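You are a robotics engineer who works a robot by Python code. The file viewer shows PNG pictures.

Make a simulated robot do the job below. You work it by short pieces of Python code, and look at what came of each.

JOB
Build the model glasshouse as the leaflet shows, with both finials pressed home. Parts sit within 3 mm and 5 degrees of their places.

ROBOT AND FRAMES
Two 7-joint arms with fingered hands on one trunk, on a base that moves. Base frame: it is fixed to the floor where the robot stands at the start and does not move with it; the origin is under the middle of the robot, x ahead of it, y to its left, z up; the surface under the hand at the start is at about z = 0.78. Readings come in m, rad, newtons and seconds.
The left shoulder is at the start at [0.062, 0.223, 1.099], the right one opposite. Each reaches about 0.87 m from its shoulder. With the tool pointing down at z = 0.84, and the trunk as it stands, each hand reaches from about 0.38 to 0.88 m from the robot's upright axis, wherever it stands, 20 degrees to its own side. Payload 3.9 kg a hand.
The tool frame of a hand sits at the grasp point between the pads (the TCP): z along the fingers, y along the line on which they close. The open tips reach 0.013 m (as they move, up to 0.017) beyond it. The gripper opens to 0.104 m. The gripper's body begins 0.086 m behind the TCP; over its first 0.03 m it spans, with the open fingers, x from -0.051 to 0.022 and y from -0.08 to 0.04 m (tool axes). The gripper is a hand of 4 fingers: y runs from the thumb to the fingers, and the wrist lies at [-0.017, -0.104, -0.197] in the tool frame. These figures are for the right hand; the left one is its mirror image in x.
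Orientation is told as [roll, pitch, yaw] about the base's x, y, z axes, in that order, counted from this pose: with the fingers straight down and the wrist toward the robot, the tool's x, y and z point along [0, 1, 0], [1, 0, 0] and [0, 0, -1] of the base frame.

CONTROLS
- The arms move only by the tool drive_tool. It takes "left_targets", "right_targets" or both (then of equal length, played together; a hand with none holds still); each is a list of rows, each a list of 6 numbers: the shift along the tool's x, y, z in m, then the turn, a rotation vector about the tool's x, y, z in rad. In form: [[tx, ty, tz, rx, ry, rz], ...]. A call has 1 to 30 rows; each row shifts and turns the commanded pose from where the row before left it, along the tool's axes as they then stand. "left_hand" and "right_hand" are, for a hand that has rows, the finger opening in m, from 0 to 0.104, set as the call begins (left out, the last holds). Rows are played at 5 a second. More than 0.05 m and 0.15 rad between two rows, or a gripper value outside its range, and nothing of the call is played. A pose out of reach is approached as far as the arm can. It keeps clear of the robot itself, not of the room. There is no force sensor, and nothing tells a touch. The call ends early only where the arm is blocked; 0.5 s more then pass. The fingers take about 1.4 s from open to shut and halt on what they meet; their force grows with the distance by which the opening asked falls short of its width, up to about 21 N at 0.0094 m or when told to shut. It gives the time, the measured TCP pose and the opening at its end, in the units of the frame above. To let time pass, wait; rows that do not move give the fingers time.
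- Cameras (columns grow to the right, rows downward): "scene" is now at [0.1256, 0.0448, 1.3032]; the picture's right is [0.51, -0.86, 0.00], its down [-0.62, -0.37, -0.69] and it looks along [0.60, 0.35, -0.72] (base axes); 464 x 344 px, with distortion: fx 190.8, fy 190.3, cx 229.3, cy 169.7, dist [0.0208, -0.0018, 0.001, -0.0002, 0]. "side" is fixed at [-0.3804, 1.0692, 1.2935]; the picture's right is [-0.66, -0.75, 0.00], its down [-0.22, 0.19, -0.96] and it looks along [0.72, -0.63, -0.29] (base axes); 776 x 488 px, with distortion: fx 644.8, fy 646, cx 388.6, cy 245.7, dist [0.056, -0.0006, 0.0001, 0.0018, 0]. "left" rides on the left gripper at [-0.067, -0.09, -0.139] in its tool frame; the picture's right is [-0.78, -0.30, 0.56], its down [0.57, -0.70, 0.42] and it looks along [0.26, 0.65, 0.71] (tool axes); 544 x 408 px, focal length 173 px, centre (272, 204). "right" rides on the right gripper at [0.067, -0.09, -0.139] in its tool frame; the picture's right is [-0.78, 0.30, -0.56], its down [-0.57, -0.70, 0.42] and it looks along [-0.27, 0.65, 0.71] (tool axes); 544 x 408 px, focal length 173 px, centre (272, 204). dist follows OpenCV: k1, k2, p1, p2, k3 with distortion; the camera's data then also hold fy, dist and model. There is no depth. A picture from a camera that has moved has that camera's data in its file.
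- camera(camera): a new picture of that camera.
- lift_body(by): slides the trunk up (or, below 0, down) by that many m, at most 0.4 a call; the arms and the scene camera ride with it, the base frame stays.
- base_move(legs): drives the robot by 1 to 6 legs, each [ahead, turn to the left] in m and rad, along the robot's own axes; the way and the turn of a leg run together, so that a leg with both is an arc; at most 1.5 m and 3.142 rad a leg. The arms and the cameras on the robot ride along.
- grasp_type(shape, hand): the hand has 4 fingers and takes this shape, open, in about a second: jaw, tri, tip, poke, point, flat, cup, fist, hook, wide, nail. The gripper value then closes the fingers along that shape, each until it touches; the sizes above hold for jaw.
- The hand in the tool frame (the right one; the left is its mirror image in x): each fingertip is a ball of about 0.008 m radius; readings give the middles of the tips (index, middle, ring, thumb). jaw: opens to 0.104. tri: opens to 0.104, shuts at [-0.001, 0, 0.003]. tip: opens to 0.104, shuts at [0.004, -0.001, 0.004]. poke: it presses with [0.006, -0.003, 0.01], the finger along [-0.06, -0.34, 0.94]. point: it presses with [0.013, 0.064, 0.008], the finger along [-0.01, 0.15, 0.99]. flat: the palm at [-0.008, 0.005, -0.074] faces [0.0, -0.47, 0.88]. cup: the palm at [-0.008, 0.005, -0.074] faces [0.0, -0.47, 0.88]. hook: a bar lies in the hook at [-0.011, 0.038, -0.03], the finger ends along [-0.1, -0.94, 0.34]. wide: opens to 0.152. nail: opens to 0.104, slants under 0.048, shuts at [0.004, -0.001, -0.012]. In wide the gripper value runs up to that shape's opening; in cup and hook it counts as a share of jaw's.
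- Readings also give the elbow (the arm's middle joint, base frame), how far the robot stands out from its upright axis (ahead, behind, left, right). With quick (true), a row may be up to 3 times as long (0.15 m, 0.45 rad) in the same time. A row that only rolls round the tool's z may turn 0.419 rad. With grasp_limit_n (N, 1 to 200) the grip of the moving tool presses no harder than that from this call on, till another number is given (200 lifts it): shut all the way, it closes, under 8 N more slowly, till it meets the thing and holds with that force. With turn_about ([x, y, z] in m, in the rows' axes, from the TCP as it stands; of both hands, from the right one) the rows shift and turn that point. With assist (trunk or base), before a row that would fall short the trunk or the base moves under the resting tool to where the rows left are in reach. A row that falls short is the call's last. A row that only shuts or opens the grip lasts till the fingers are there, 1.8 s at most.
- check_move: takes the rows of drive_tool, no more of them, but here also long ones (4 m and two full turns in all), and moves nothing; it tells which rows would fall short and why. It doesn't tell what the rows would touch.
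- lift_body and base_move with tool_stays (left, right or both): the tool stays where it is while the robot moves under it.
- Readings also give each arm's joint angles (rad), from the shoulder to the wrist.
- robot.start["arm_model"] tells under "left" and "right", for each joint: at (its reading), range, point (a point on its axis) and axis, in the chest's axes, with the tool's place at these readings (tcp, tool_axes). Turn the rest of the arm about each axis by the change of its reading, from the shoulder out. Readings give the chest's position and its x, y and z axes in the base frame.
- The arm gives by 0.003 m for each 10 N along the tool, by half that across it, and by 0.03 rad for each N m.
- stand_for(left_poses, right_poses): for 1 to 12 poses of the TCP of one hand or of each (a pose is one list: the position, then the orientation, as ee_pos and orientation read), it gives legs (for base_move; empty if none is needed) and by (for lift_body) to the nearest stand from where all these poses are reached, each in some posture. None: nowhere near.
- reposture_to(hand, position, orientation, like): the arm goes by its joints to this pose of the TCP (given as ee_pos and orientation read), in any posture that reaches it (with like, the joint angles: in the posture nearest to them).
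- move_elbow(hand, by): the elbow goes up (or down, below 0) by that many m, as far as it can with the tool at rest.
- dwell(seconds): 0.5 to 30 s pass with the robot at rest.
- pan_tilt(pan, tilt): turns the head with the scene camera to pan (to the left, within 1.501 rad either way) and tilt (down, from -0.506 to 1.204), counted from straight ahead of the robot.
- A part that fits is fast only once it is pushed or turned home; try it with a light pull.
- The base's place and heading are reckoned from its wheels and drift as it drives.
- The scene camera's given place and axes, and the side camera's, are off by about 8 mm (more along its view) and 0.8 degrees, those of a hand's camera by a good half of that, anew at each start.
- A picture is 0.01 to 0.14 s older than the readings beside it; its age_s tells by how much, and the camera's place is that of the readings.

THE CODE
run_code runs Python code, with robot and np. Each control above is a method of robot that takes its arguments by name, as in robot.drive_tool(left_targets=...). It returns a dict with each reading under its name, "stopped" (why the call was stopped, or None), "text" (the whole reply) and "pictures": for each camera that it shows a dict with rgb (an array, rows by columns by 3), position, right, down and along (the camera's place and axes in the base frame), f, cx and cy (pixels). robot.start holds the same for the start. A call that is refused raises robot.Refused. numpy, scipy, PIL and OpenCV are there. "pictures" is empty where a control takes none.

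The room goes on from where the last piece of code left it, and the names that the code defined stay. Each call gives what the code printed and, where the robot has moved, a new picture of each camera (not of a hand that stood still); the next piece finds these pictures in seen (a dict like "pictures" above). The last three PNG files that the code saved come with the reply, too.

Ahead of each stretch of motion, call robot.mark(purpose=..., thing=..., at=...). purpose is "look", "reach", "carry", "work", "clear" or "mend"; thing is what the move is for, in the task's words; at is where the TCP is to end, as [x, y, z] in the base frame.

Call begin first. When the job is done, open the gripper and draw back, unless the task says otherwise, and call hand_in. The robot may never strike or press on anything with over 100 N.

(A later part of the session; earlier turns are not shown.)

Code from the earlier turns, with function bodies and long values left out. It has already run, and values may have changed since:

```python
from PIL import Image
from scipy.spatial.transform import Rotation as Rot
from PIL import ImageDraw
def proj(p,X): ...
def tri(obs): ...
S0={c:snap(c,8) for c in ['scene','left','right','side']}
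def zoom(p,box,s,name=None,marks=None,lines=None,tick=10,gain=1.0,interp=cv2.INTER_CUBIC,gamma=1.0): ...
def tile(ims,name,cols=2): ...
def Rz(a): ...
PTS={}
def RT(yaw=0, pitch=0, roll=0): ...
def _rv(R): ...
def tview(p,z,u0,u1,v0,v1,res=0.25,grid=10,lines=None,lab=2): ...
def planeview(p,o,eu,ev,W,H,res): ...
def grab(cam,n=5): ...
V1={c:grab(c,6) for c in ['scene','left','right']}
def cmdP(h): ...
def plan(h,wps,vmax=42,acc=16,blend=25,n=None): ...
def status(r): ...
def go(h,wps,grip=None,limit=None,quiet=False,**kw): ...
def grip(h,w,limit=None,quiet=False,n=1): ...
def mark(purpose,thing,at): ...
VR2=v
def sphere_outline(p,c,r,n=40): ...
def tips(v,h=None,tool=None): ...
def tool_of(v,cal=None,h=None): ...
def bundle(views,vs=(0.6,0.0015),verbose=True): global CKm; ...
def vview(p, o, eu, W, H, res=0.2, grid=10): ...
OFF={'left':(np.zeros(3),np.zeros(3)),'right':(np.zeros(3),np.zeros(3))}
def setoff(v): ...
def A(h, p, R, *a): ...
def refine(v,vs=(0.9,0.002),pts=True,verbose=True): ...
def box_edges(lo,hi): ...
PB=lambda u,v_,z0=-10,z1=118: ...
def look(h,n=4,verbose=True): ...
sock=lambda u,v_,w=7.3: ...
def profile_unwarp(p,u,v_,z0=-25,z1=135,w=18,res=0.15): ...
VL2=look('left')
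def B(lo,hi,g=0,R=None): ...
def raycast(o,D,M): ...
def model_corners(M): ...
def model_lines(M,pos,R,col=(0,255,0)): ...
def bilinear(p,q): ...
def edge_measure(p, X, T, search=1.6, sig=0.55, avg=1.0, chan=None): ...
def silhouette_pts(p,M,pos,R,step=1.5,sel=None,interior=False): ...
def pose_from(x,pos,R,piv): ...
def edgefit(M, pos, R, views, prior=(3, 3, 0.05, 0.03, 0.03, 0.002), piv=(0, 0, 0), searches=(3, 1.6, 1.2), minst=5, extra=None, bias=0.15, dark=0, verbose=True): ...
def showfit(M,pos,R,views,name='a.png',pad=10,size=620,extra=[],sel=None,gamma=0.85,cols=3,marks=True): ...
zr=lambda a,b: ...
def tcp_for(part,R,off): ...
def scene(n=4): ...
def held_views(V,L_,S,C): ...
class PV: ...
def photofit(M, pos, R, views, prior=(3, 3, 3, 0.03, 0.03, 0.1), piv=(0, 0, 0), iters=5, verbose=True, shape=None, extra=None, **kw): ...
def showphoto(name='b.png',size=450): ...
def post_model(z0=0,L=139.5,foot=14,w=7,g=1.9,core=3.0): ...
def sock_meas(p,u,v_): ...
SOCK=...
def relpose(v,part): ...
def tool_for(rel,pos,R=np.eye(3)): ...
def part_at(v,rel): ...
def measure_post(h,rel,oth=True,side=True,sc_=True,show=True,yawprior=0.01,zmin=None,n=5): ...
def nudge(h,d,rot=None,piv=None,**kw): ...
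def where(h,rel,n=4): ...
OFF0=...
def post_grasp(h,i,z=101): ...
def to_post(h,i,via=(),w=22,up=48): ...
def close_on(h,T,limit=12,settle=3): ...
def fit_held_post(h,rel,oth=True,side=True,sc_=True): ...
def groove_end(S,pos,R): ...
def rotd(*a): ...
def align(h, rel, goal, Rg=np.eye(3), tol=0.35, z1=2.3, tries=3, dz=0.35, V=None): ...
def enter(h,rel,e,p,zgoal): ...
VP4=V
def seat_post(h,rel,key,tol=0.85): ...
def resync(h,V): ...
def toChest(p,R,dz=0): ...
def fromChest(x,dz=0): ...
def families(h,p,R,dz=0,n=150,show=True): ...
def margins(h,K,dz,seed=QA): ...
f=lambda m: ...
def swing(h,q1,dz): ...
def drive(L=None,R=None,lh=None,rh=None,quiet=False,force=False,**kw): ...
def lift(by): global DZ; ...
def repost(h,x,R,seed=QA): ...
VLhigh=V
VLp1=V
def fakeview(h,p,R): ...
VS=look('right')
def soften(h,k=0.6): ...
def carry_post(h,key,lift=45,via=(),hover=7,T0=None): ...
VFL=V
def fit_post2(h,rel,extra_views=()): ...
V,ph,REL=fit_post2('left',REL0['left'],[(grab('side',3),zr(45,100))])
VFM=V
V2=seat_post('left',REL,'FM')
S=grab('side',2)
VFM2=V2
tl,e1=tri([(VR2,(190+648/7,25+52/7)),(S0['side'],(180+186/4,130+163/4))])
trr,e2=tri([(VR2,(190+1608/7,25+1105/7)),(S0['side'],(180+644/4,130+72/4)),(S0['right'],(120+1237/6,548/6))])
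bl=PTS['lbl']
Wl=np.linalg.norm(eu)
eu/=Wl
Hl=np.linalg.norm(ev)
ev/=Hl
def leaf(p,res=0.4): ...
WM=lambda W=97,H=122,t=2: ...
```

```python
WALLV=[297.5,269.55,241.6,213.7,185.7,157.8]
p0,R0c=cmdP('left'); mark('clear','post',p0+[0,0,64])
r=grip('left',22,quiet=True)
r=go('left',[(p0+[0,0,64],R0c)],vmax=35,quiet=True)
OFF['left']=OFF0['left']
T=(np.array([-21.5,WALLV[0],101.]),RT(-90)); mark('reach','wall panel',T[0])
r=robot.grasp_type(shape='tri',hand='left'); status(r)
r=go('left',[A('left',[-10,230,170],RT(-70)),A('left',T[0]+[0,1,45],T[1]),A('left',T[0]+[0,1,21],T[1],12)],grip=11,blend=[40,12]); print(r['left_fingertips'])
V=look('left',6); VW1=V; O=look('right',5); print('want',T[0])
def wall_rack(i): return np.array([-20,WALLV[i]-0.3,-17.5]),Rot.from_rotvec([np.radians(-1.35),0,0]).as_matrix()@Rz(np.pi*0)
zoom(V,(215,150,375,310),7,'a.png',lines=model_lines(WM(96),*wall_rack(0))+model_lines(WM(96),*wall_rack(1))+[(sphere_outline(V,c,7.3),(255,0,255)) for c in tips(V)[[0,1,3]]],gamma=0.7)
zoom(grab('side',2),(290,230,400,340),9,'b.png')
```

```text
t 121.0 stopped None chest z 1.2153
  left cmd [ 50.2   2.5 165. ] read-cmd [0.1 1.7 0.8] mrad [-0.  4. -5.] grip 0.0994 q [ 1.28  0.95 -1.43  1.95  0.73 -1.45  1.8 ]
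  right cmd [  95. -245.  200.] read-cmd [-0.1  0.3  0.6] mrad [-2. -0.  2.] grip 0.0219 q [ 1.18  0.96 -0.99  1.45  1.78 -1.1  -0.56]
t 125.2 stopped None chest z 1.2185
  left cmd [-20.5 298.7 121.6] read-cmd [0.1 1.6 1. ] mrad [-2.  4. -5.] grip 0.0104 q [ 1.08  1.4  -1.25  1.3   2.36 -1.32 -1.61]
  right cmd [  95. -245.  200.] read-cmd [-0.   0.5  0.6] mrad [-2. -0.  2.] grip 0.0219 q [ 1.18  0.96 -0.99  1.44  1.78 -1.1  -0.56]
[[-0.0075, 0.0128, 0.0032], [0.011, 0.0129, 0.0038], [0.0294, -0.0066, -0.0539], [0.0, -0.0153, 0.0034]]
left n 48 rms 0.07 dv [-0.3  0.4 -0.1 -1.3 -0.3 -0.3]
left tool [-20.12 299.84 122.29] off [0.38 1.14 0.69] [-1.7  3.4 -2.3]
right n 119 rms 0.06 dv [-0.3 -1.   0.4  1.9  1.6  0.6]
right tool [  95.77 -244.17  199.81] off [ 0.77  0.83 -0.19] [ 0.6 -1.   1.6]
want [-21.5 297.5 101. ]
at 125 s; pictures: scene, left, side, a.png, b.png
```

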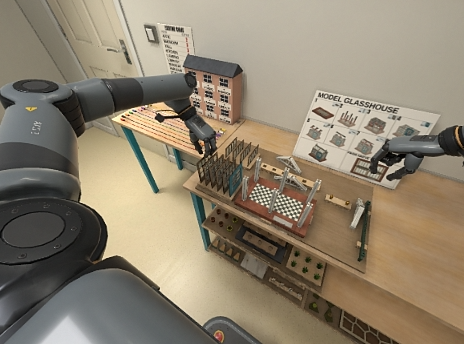

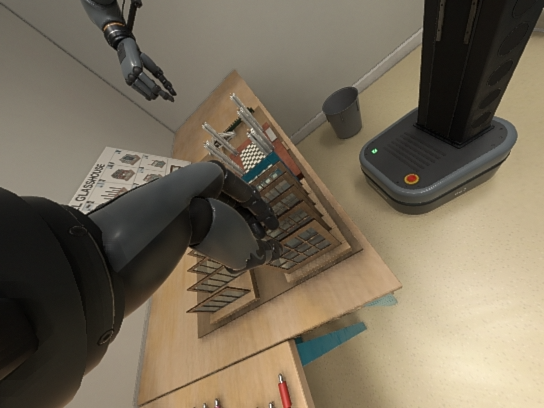

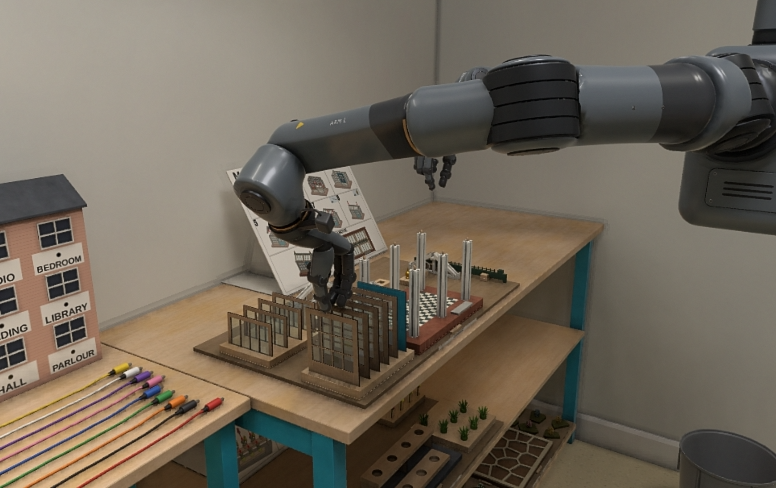

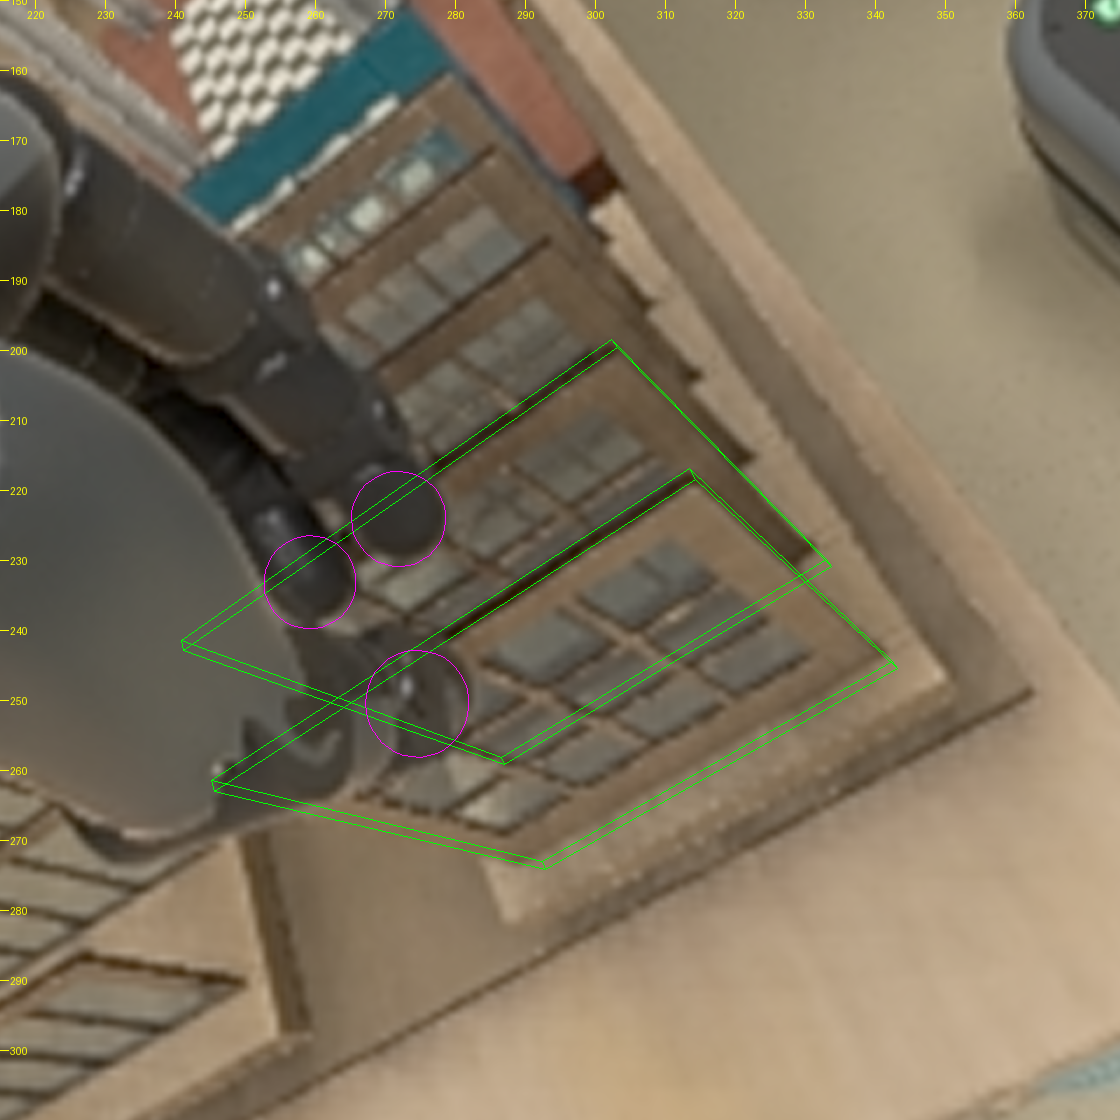

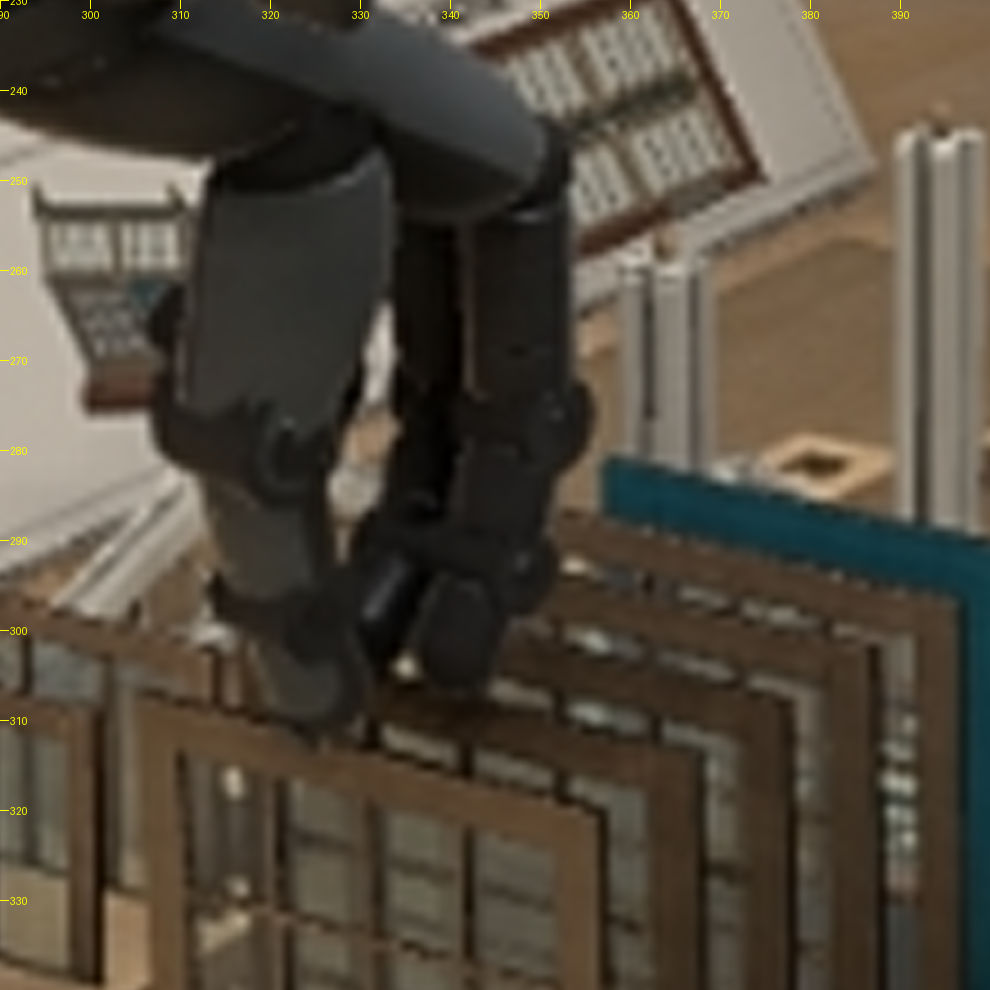

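```python
def toolplane(p,tool,x=0,res=0.2,y0=-70,y1=70,z0=-110,z1=25):
    tp,tR=tool; im=Image.fromarray((255*(planeview(p,tp+tR@[x,y0,z0],tR[:,1],tR[:,2],int((y1-y0)/res),int((z1-z0)/res),res)/255.)**0.6).astype(np.uint8)); d=ImageDraw.Draw(im)
    for y in range(y0,y1,10):
        d.text(((y-y0)/res-6,2),str(y),fill=(255,255,0))
        for z in range(z0,z1,10): d.ellipse([(y-y0)/res-1,(z-z0)/res-1,(y-y0)/res+1,(z-z0)/res+1],fill=(0,255,0))
    for z in range(z0,z1,10): d.text((2,(z-z0)/res-5),str(z),fill=(255,255,0))
    return im
tile([toolplane(S,tool_of(VFM2),-4),toolplane(VS,tool_of(VLp1),-4)],'a.png')
```

```text
at 125 s; pictures: a.png
```

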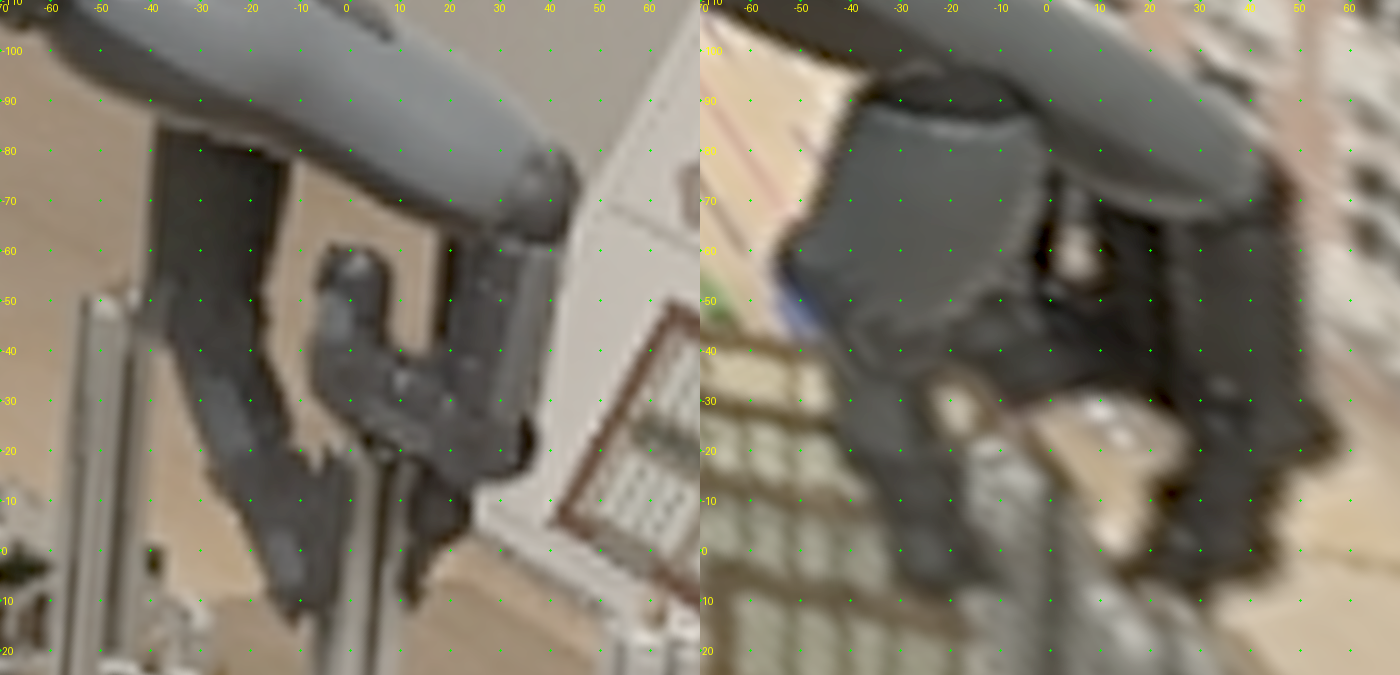

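```python
def pick_wall(i,dz=101.):
    soften('left',0.7); R=RT(-90)
    go('left',[A('left',[-21.5,WALLV[i]+4.3,dz+12],R),A('left',[-21.5,WALLV[i]+4.3,dz],R)],vmax=10,blend=4,quiet=True)
    rows=plan('left',[A('left',[-21.5,WALLV[i],dz],R)],n=2)+[[0.]*6]*3
    r=drive(L=rows,lh=0,grasp_limit_n=12,quiet=True); print('grip',r['left_grip_width'],r['left_fingertips'])
    return look('left',5)
mark('reach','wall panel',[-21.5,WALLV[0],101])
V=pick_wall(0); VWG=V
zoom(V,(215,150,375,310),7,'a.png',lines=model_lines(WM(96),*wall_rack(0))+model_lines(WM(96),*wall_rack(1))+[(sphere_outline(V,c,7.3),(255,0,255)) for c in tips(V)[[0,1,3]]],gamma=0.7)
print(tips(V))
```

```text
grip 0.0002 [[-0.0073, 0.0077, 0.0034], [0.0111, 0.007, 0.0028], [0.03, -0.0073, -0.0608], [-0.0002, -0.0079, 0.0019]]
left n 35 rms 0.08 dv [-0.5  0.2 -0.  -0.  -0.8 -0. ]
left tool [-20.81 296.56 100.2 ] off [ 0.65 -0.2  -0.2 ] [-3.6  4.2 -2.5]
[[-28.1198 288.86    96.8239]
 [ -9.7187 289.5511  97.3994]
 [  9.268  303.9952 160.941 ]
 [-21.0093 304.4596  98.2771]]
at 128 s; pictures: scene, left, side, a.png
```

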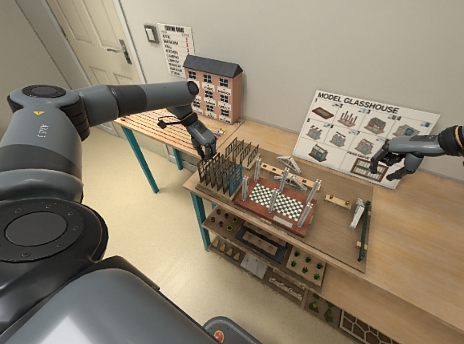

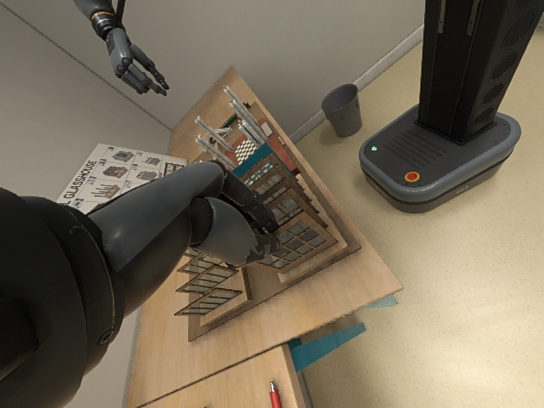

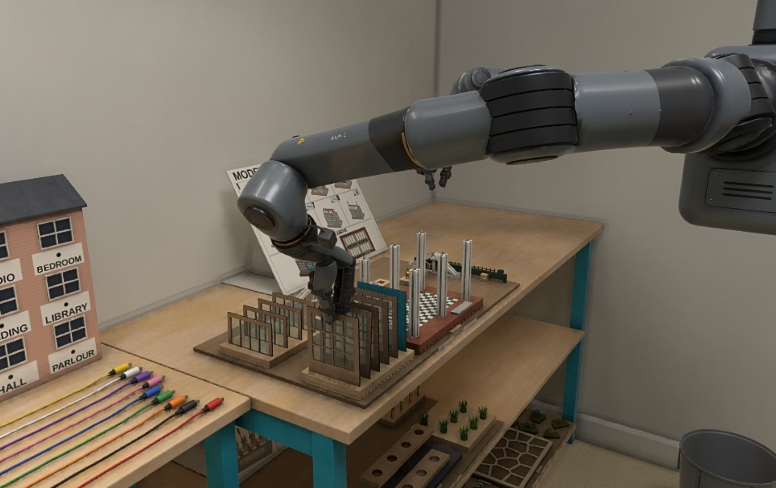

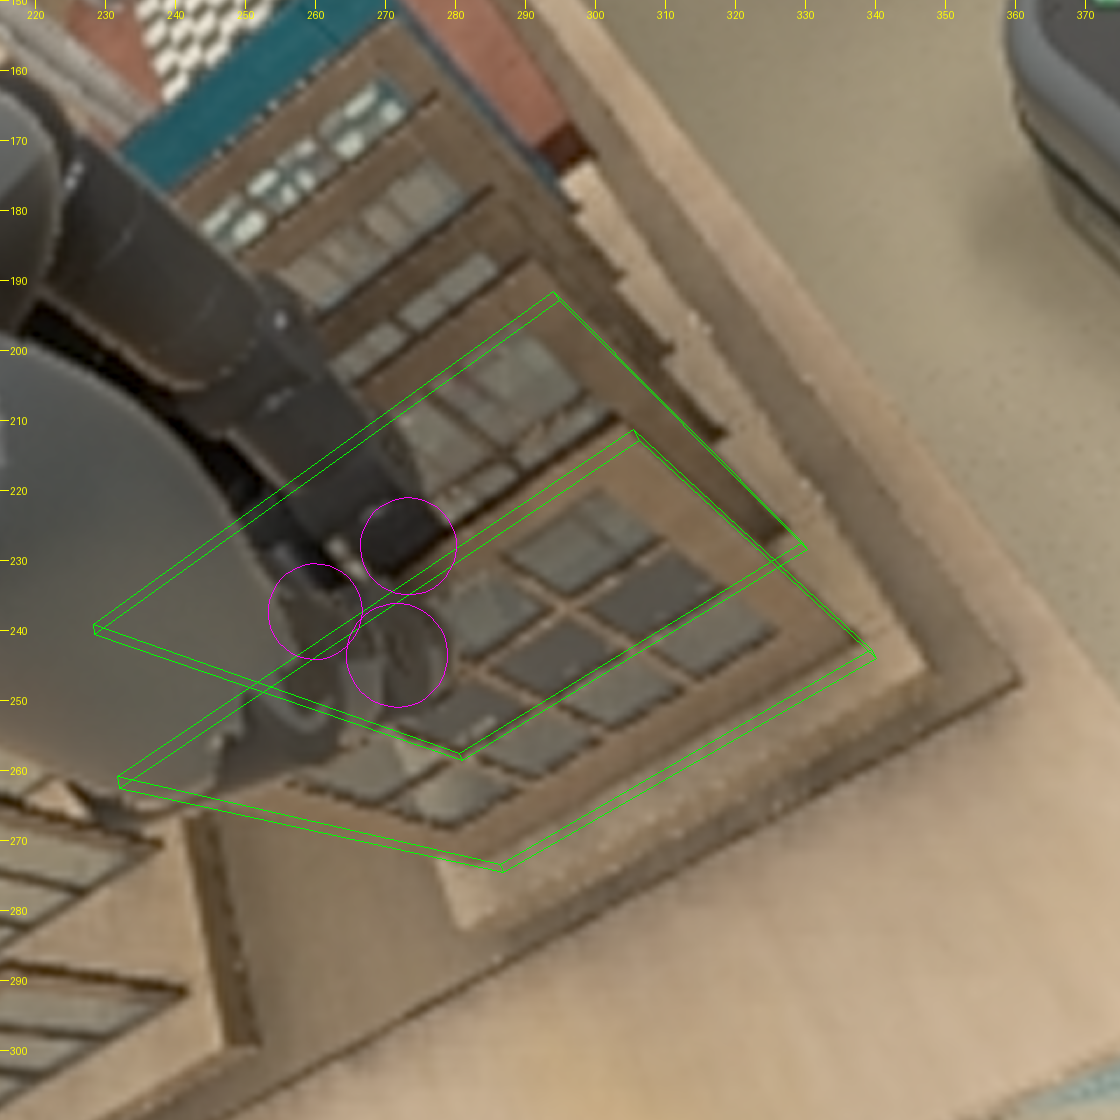

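```python
import inspect
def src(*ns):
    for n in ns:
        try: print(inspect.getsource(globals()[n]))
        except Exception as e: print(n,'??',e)
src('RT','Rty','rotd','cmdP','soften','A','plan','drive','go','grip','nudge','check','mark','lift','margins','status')
```

```text
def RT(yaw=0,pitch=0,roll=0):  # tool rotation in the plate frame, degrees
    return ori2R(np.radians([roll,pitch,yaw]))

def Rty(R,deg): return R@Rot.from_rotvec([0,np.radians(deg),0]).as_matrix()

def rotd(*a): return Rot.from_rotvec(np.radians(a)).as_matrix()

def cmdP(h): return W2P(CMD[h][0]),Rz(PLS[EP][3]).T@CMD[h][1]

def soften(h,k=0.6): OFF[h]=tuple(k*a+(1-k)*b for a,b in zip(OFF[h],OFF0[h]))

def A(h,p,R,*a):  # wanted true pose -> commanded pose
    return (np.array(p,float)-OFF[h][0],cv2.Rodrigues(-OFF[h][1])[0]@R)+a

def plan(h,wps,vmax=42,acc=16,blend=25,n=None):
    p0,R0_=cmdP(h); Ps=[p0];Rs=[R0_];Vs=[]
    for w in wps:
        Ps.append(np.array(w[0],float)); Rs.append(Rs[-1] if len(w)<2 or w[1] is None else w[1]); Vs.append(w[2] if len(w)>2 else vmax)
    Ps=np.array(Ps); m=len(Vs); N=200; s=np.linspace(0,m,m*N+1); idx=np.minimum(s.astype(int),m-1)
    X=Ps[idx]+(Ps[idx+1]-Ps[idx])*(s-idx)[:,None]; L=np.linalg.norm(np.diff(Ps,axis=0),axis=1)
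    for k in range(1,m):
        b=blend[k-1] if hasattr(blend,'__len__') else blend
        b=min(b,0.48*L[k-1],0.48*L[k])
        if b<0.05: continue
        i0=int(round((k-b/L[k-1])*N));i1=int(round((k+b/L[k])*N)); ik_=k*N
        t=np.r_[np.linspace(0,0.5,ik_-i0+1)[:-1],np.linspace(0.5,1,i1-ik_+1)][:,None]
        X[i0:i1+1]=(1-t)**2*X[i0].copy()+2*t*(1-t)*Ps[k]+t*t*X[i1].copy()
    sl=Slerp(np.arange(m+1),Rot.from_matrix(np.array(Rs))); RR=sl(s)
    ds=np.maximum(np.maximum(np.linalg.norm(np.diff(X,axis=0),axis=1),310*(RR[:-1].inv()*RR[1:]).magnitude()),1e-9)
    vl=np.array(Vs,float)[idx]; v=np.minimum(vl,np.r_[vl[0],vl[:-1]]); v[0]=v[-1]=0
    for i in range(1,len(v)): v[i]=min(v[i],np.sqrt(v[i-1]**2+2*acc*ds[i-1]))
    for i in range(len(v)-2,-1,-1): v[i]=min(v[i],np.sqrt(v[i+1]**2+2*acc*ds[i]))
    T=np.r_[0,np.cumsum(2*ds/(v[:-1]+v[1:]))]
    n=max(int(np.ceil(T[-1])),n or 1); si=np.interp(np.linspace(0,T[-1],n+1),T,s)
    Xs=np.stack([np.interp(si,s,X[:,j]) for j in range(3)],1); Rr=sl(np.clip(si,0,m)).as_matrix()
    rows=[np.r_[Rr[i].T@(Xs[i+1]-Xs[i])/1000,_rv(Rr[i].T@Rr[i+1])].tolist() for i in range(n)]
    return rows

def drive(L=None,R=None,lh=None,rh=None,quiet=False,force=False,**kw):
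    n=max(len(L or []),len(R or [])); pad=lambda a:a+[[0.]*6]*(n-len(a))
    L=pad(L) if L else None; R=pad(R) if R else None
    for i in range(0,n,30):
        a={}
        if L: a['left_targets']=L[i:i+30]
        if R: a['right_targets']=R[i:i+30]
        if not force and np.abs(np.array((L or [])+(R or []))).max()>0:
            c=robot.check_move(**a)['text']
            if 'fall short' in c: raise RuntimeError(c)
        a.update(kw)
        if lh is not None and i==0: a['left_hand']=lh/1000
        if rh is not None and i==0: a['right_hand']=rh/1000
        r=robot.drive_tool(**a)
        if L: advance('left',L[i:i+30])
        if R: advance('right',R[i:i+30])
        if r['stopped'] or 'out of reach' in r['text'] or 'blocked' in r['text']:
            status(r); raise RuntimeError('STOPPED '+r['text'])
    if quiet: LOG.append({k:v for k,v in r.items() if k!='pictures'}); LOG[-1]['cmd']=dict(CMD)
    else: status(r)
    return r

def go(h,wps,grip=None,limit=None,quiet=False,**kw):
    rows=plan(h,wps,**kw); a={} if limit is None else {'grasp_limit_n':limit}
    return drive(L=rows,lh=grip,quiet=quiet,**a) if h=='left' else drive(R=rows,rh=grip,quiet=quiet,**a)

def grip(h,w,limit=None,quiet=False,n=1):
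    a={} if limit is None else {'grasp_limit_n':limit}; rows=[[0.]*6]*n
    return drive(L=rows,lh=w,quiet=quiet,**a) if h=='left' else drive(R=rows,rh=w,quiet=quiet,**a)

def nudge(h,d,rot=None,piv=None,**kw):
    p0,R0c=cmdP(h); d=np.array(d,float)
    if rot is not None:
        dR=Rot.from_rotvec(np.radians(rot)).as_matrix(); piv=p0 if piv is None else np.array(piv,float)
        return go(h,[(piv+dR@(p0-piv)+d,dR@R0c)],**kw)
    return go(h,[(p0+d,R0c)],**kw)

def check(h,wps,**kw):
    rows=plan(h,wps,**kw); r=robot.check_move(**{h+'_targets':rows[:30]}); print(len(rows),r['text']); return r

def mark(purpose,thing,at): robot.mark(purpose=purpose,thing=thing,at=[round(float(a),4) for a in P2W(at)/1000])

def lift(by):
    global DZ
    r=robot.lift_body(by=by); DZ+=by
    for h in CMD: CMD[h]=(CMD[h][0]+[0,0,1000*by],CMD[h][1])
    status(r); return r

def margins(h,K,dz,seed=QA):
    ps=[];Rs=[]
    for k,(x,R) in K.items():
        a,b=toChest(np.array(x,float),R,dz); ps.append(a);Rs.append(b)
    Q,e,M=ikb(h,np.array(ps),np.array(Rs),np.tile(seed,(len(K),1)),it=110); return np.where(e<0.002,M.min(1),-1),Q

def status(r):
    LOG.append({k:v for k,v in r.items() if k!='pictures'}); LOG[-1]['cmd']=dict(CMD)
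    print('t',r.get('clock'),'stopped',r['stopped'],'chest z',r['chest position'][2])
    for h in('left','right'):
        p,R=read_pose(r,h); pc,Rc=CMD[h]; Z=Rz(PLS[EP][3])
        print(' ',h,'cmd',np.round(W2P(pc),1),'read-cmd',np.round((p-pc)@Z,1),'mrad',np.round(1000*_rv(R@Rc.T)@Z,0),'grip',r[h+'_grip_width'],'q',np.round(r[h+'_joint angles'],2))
at 128 s; pictures: none, as the robot has not moved
```

```python
p0,R0=cmdP('left'); print(p0, OFF['left'])
mark('carry','wall panel',[52.4,-52.3,120])
go('left',[(p0+[0,0.5,16],R0,6),(p0+[0,0.5,60],R0,22)],blend=0)
V=look('left',5); S=grab('side',4); Vr=look('right',4)
tp,tR=tool_of(V); print(tp,np.degrees(_rv(tR@RT(-90).T)))
print(V['read']['left_fingertips'])
zoom(V,(100,60,460,400),2.5,'a.png',gamma=0.8)
q=proj(S,[tp])[0]; zoom(S,(q[0]-70,q[1]-50,q[0]+70,q[1]+110),6,'b.png',gamma=0.8)
zoom(Vr,(0,0,544,408),2,'c.png',gamma=0.8)
```

```text
[-21.4636 296.7642 100.3995] (array([ 0.6523, -0.2001, -0.2034]), array([-0.0036,  0.0042, -0.0025]))
t 129.2 stopped None chest z 1.2165
  left cmd [-21.5 297.3 160.4] read-cmd [-1.4  0.1 -0.2] mrad [   -1.    -1. -1572.] grip 0.0 q [ 1.14  1.46 -1.24  1.35  2.37 -1.36 -1.55]
  right cmd [  95. -245.  200.] read-cmd [-0.1  0.5  0.6] mrad [    1.     1. -1567.] grip 0.0219 q [ 1.18  0.96 -0.99  1.45  1.78 -1.1  -0.56]
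left n 0 rms 0.00 dv [0. 0. 0. 0. 0. 0.]
left tool [-80.74 291.39 160.73] off [-59.28  -5.88   0.33] [   -1.1     0.8 -1108.8]
right n 0 rms 0.00 dv [0. 0. 0. 0. 0. 0.]
right tool [  95.28 -304.25  199.59] off [  0.28 -59.25  -0.41] [    0.5     0.6 -1103.9]
[-80.7405 291.3867 160.7263] [-0.0098  0.0754 26.4708]
[[-0.0073, 0.0077, 0.0034], [0.0111, 0.0059, 0.004], [0.0302, -0.0052, -0.0637], [-0.0004, -0.0078, 0.0031]]
at 129 s; pictures: scene, left, side, a.png, b.png, c.png
```

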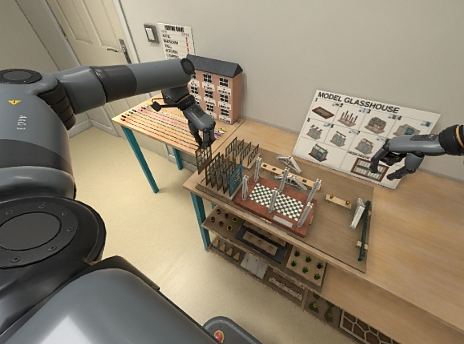

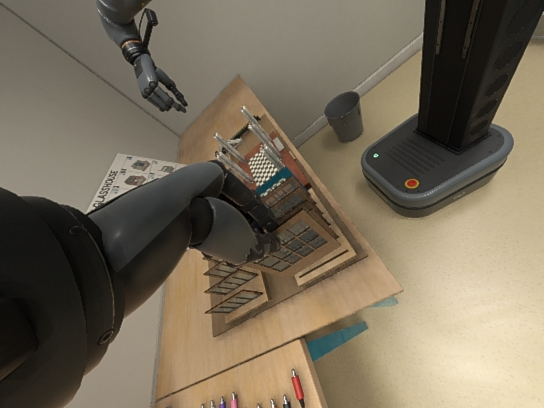

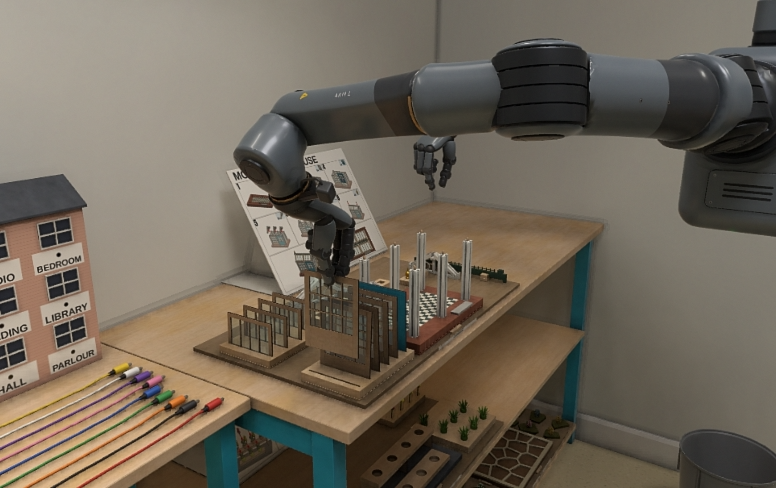

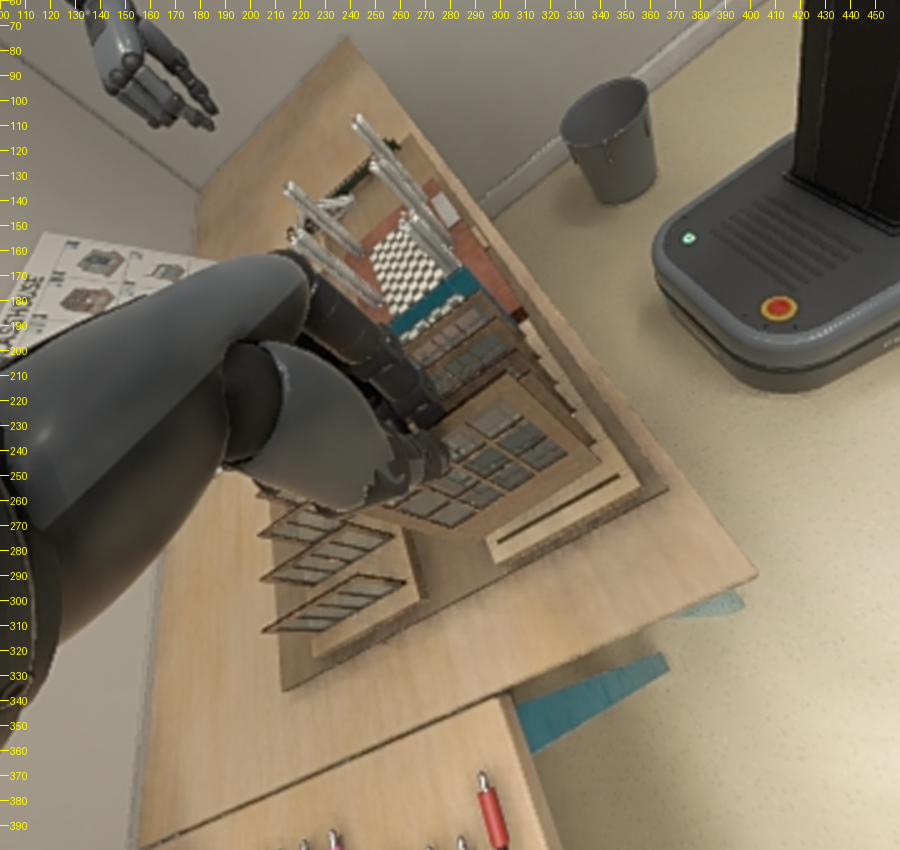

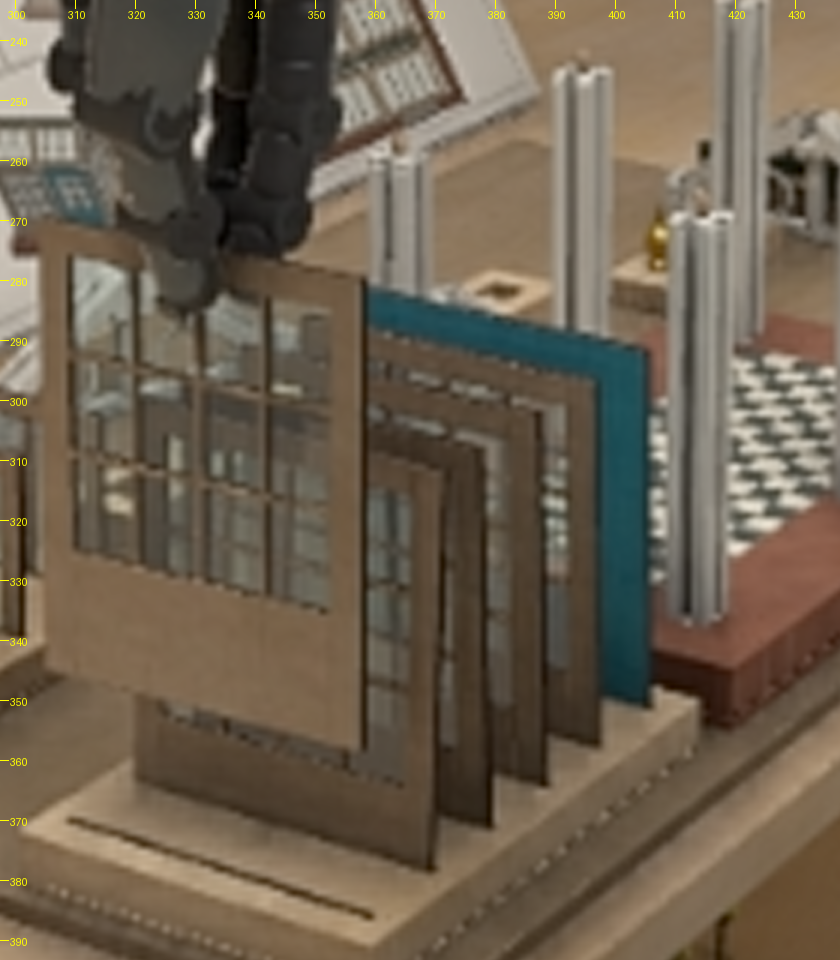

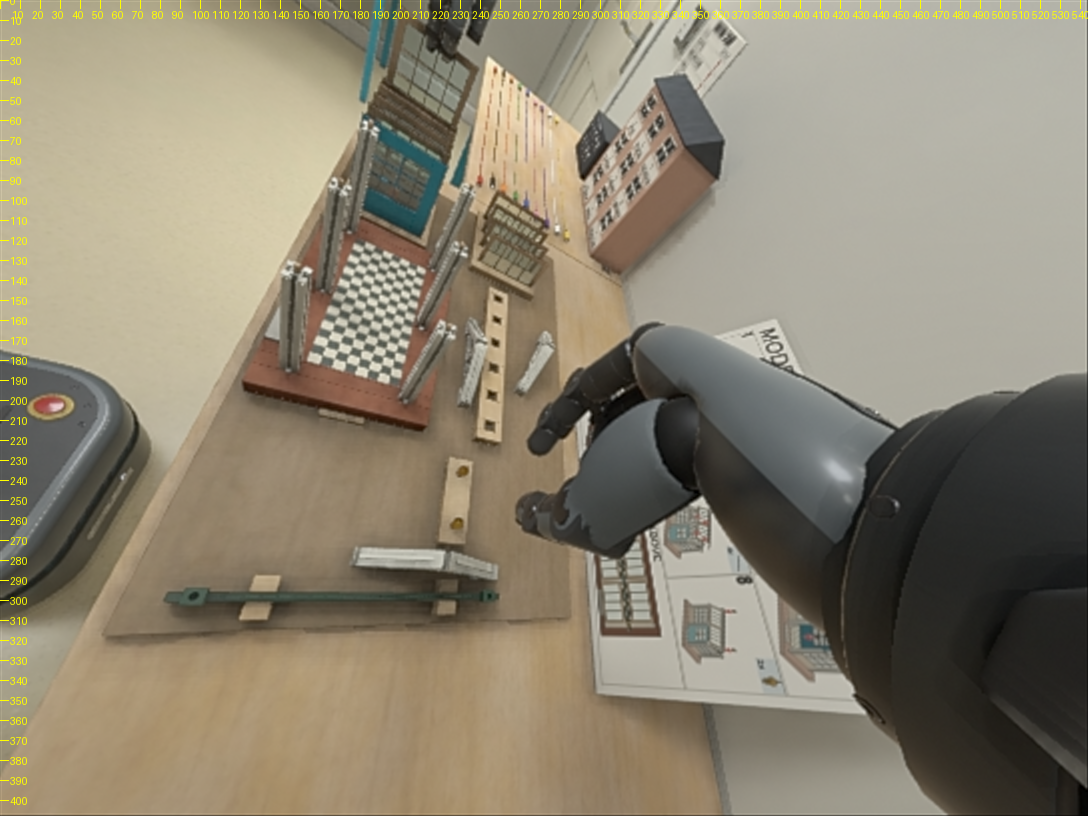

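```python
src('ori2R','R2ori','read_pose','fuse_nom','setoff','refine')
R0=np.array([[0,1,0],[1,0,0],[0,0,-1.]])
V=look('left',5); S=grab('side',5); Vr=look('right',4)
tp,tR=tool_of(V); print(tp,np.degrees(_rv(tR@RT(-90).T)))
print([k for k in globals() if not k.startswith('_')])
```

```text
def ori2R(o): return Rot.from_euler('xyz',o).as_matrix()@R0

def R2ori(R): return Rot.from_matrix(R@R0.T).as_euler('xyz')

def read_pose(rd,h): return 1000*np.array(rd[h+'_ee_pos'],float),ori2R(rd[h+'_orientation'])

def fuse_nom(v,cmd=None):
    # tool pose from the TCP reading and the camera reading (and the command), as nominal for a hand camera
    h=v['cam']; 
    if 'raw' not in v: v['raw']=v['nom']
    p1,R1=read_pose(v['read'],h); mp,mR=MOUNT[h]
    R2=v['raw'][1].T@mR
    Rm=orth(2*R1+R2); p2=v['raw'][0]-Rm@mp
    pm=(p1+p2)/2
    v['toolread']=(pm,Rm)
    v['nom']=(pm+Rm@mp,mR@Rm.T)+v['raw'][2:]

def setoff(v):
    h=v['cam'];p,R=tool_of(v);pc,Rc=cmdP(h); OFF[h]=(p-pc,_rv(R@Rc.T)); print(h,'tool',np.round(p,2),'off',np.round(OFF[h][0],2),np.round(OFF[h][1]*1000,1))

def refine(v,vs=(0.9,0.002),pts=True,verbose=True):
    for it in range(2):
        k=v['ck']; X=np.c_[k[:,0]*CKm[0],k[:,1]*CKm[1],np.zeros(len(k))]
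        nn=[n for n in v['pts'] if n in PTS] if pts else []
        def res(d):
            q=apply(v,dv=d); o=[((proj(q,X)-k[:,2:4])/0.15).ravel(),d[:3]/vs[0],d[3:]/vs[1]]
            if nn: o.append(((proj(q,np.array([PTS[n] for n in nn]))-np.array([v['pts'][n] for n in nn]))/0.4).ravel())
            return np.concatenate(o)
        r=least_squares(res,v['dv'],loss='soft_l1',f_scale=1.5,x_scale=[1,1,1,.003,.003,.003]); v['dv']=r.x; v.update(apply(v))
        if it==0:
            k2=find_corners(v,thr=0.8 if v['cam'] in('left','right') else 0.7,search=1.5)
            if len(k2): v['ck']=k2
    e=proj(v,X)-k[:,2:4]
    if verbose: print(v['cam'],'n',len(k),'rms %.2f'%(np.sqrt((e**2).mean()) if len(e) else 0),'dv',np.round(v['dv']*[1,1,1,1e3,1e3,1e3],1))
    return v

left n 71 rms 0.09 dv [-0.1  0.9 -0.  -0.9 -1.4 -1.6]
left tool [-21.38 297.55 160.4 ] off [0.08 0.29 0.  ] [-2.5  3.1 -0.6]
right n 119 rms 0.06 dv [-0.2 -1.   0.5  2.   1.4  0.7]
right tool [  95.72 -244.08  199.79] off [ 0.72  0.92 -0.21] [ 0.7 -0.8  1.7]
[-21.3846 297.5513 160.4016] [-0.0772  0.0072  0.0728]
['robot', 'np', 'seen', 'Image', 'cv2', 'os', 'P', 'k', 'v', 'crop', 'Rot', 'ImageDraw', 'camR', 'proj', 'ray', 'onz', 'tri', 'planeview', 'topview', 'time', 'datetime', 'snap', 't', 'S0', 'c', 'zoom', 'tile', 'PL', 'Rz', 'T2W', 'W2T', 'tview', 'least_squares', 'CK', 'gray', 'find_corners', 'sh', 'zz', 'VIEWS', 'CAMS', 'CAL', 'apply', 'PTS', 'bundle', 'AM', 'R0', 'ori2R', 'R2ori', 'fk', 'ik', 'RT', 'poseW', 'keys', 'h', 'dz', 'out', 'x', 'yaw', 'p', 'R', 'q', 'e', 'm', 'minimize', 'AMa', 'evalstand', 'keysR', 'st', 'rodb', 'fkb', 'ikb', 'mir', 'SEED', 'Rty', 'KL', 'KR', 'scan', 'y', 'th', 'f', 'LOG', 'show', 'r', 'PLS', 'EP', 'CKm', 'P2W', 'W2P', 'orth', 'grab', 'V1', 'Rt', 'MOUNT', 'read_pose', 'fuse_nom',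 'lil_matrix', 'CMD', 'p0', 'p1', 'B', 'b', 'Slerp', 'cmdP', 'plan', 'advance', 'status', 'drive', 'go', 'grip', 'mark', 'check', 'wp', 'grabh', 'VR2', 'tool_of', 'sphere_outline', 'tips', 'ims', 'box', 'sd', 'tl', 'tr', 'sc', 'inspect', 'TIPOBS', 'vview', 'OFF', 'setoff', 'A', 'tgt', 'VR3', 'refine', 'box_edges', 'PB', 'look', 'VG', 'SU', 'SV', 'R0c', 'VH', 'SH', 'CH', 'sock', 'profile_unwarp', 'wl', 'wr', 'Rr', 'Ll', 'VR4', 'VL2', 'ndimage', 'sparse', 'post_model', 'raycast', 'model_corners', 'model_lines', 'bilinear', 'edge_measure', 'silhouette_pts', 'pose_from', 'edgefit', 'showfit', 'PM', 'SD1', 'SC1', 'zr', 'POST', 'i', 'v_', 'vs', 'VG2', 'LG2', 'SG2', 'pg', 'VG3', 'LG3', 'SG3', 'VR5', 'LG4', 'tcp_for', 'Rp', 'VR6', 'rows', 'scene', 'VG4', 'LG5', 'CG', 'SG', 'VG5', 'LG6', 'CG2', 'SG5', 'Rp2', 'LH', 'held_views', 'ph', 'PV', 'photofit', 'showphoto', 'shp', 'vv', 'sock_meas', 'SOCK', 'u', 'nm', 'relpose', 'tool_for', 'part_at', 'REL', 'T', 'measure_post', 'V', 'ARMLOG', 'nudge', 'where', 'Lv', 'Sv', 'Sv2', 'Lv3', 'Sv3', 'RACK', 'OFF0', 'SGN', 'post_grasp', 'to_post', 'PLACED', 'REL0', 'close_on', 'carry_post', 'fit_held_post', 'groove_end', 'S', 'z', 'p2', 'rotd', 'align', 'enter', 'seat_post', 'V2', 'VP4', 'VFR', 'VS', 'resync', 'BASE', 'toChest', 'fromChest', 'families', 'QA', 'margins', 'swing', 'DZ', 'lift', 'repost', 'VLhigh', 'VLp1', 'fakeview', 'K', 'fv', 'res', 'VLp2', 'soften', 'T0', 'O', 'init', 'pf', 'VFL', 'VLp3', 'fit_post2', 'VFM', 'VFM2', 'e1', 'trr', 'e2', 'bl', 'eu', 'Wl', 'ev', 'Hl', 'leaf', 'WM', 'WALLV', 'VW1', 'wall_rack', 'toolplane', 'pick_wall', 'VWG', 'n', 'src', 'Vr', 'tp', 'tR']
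at 129 s; pictures: none, as the robot has not moved
```

```python
def ori2R(o): return Rot.from_euler('xyz',o).as_matrix()@np.array([[0,1,0],[1,0,0],[0,0,-1.]])
def R2ori(R): return Rot.from_matrix(R@np.array([[0,1,0],[1,0,0],[0,0,-1.]]).T).as_euler('xyz')
C=scene(5)
def fit_wall(V,others,pos,R,W=96,H=122,t=2,verbose=True,prior=(3,3,3,0.05,0.03,0.03),**kw):
    M=WM(W,H,t)
    selV=lambda X:(X[:,2]<H-25)|(np.abs(X[:,0])>25)
    vs=[(V,selV)]+others
    p,Rr=edgefit(M,pos,R,vs,prior=prior,piv=(0,0,H-8),verbose=verbose,**kw)
    return p,Rr,M,vs
pos=np.array([-20.5,297.5,164.7-122])
selS=lambda X:(X[:,2]<100)|(np.abs(X[:,0])>25)
pw,Rw,M,vs=fit_wall(V,[(S,selS),(Vr,selS)],pos,np.eye(3))
showfit(M,pw,Rw,vs+[C],'a.png',size=800,cols=2)
```

```text
fit [-24.82 301.78  41.93] rot deg [ 2.66  2.82 -2.49] sd [0.1  0.13 0.1 ] [0.1  0.09 0.15] [('left', 90, 0.48, -0.14), ('side', 109, 0.22, 0.08), ('right', 77, 0.36, 0.32)]
at 129 s; pictures: a.png
```

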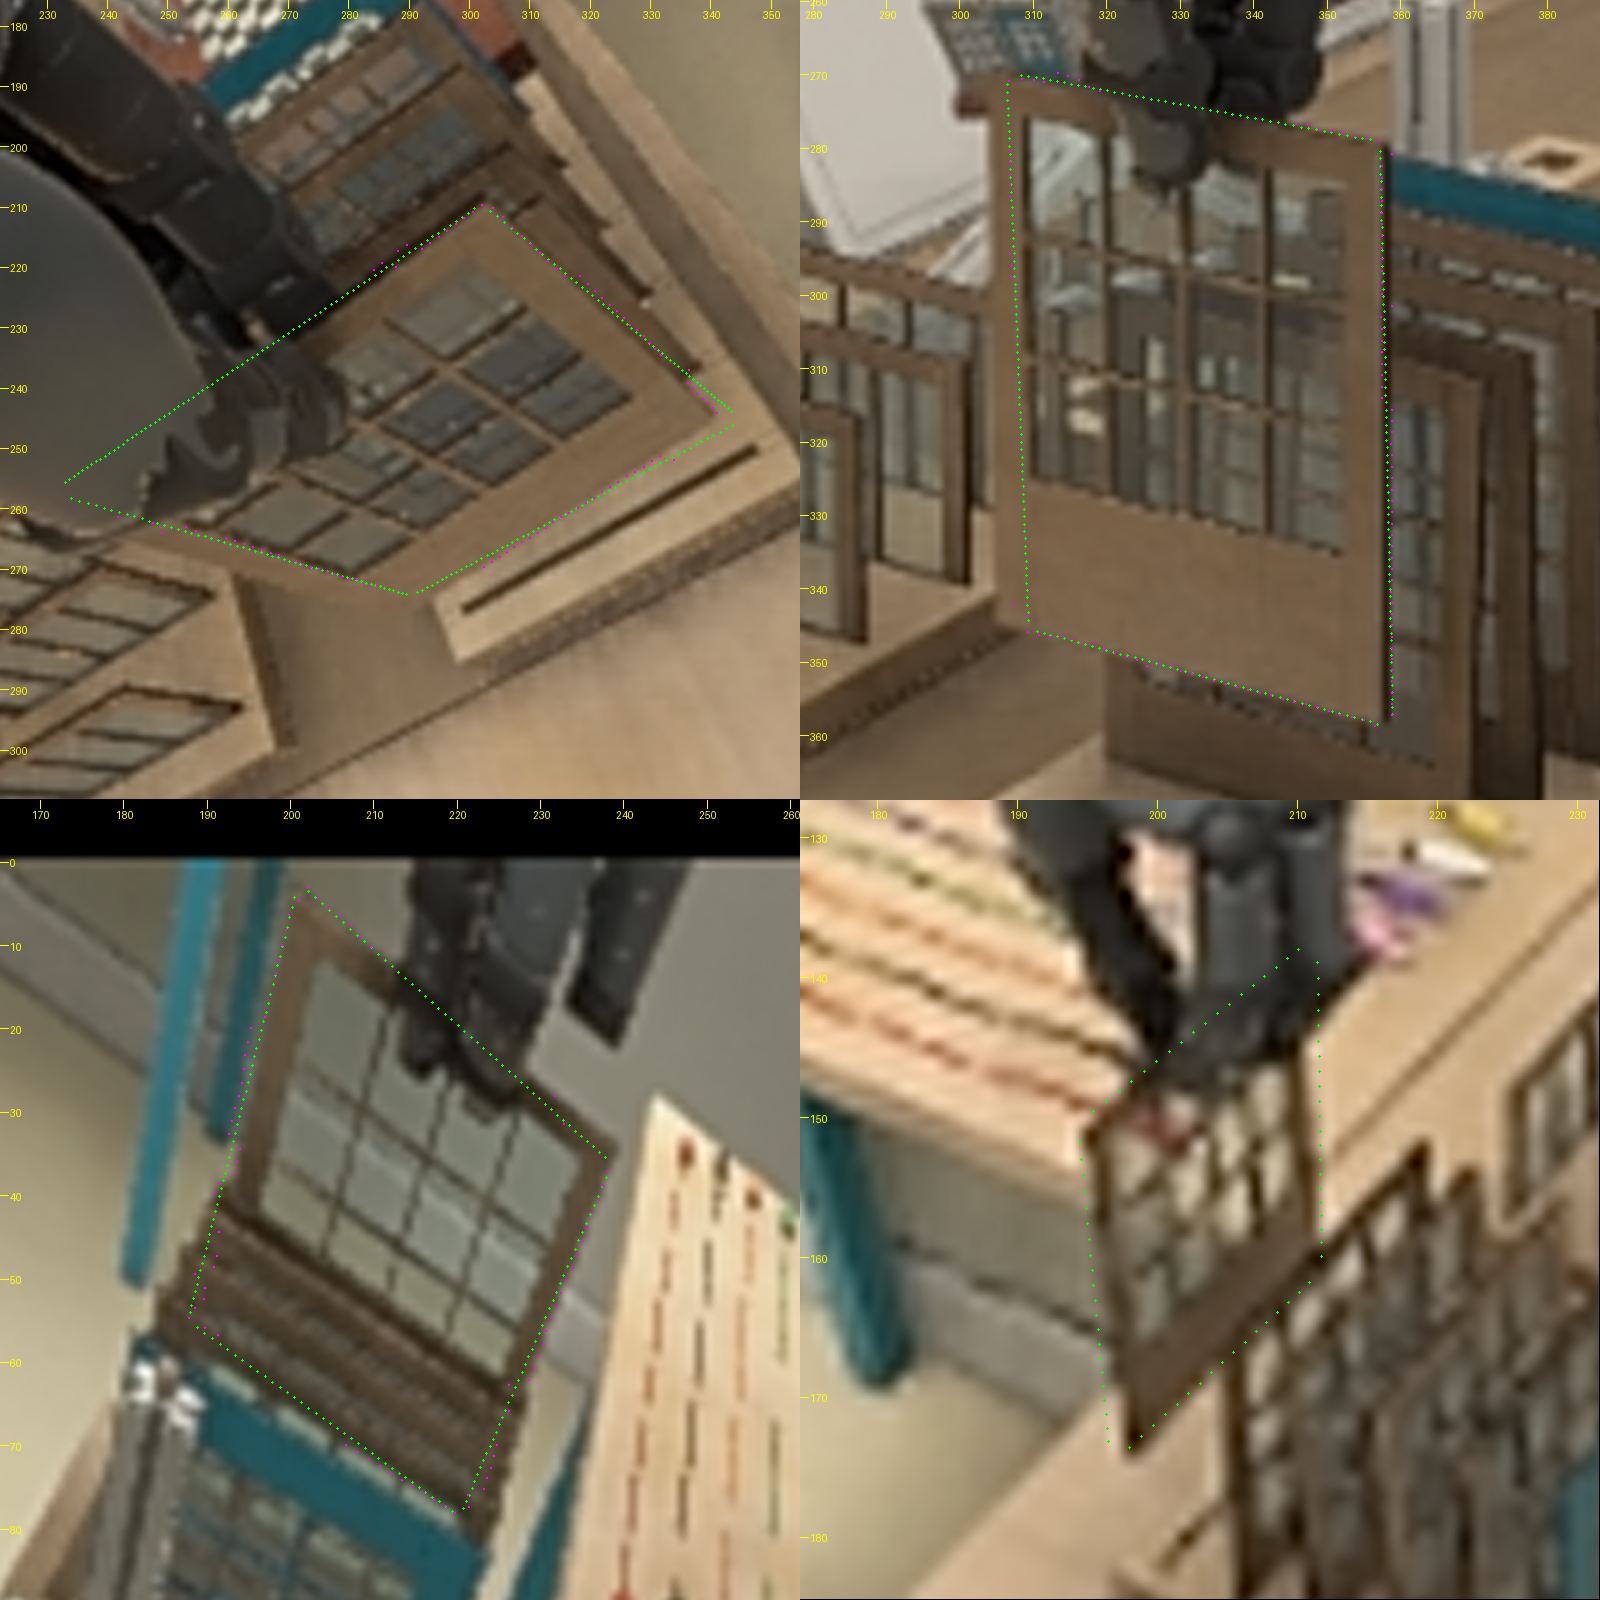

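```python
zoom(S,(295,262,367,366),12,'a.png',gamma=0.9,tick=5)
zoom(V,(235,200,355,290),11,'b.png',gamma=0.8,tick=5)
```

```text
at 129 s; pictures: a.png, b.png
```

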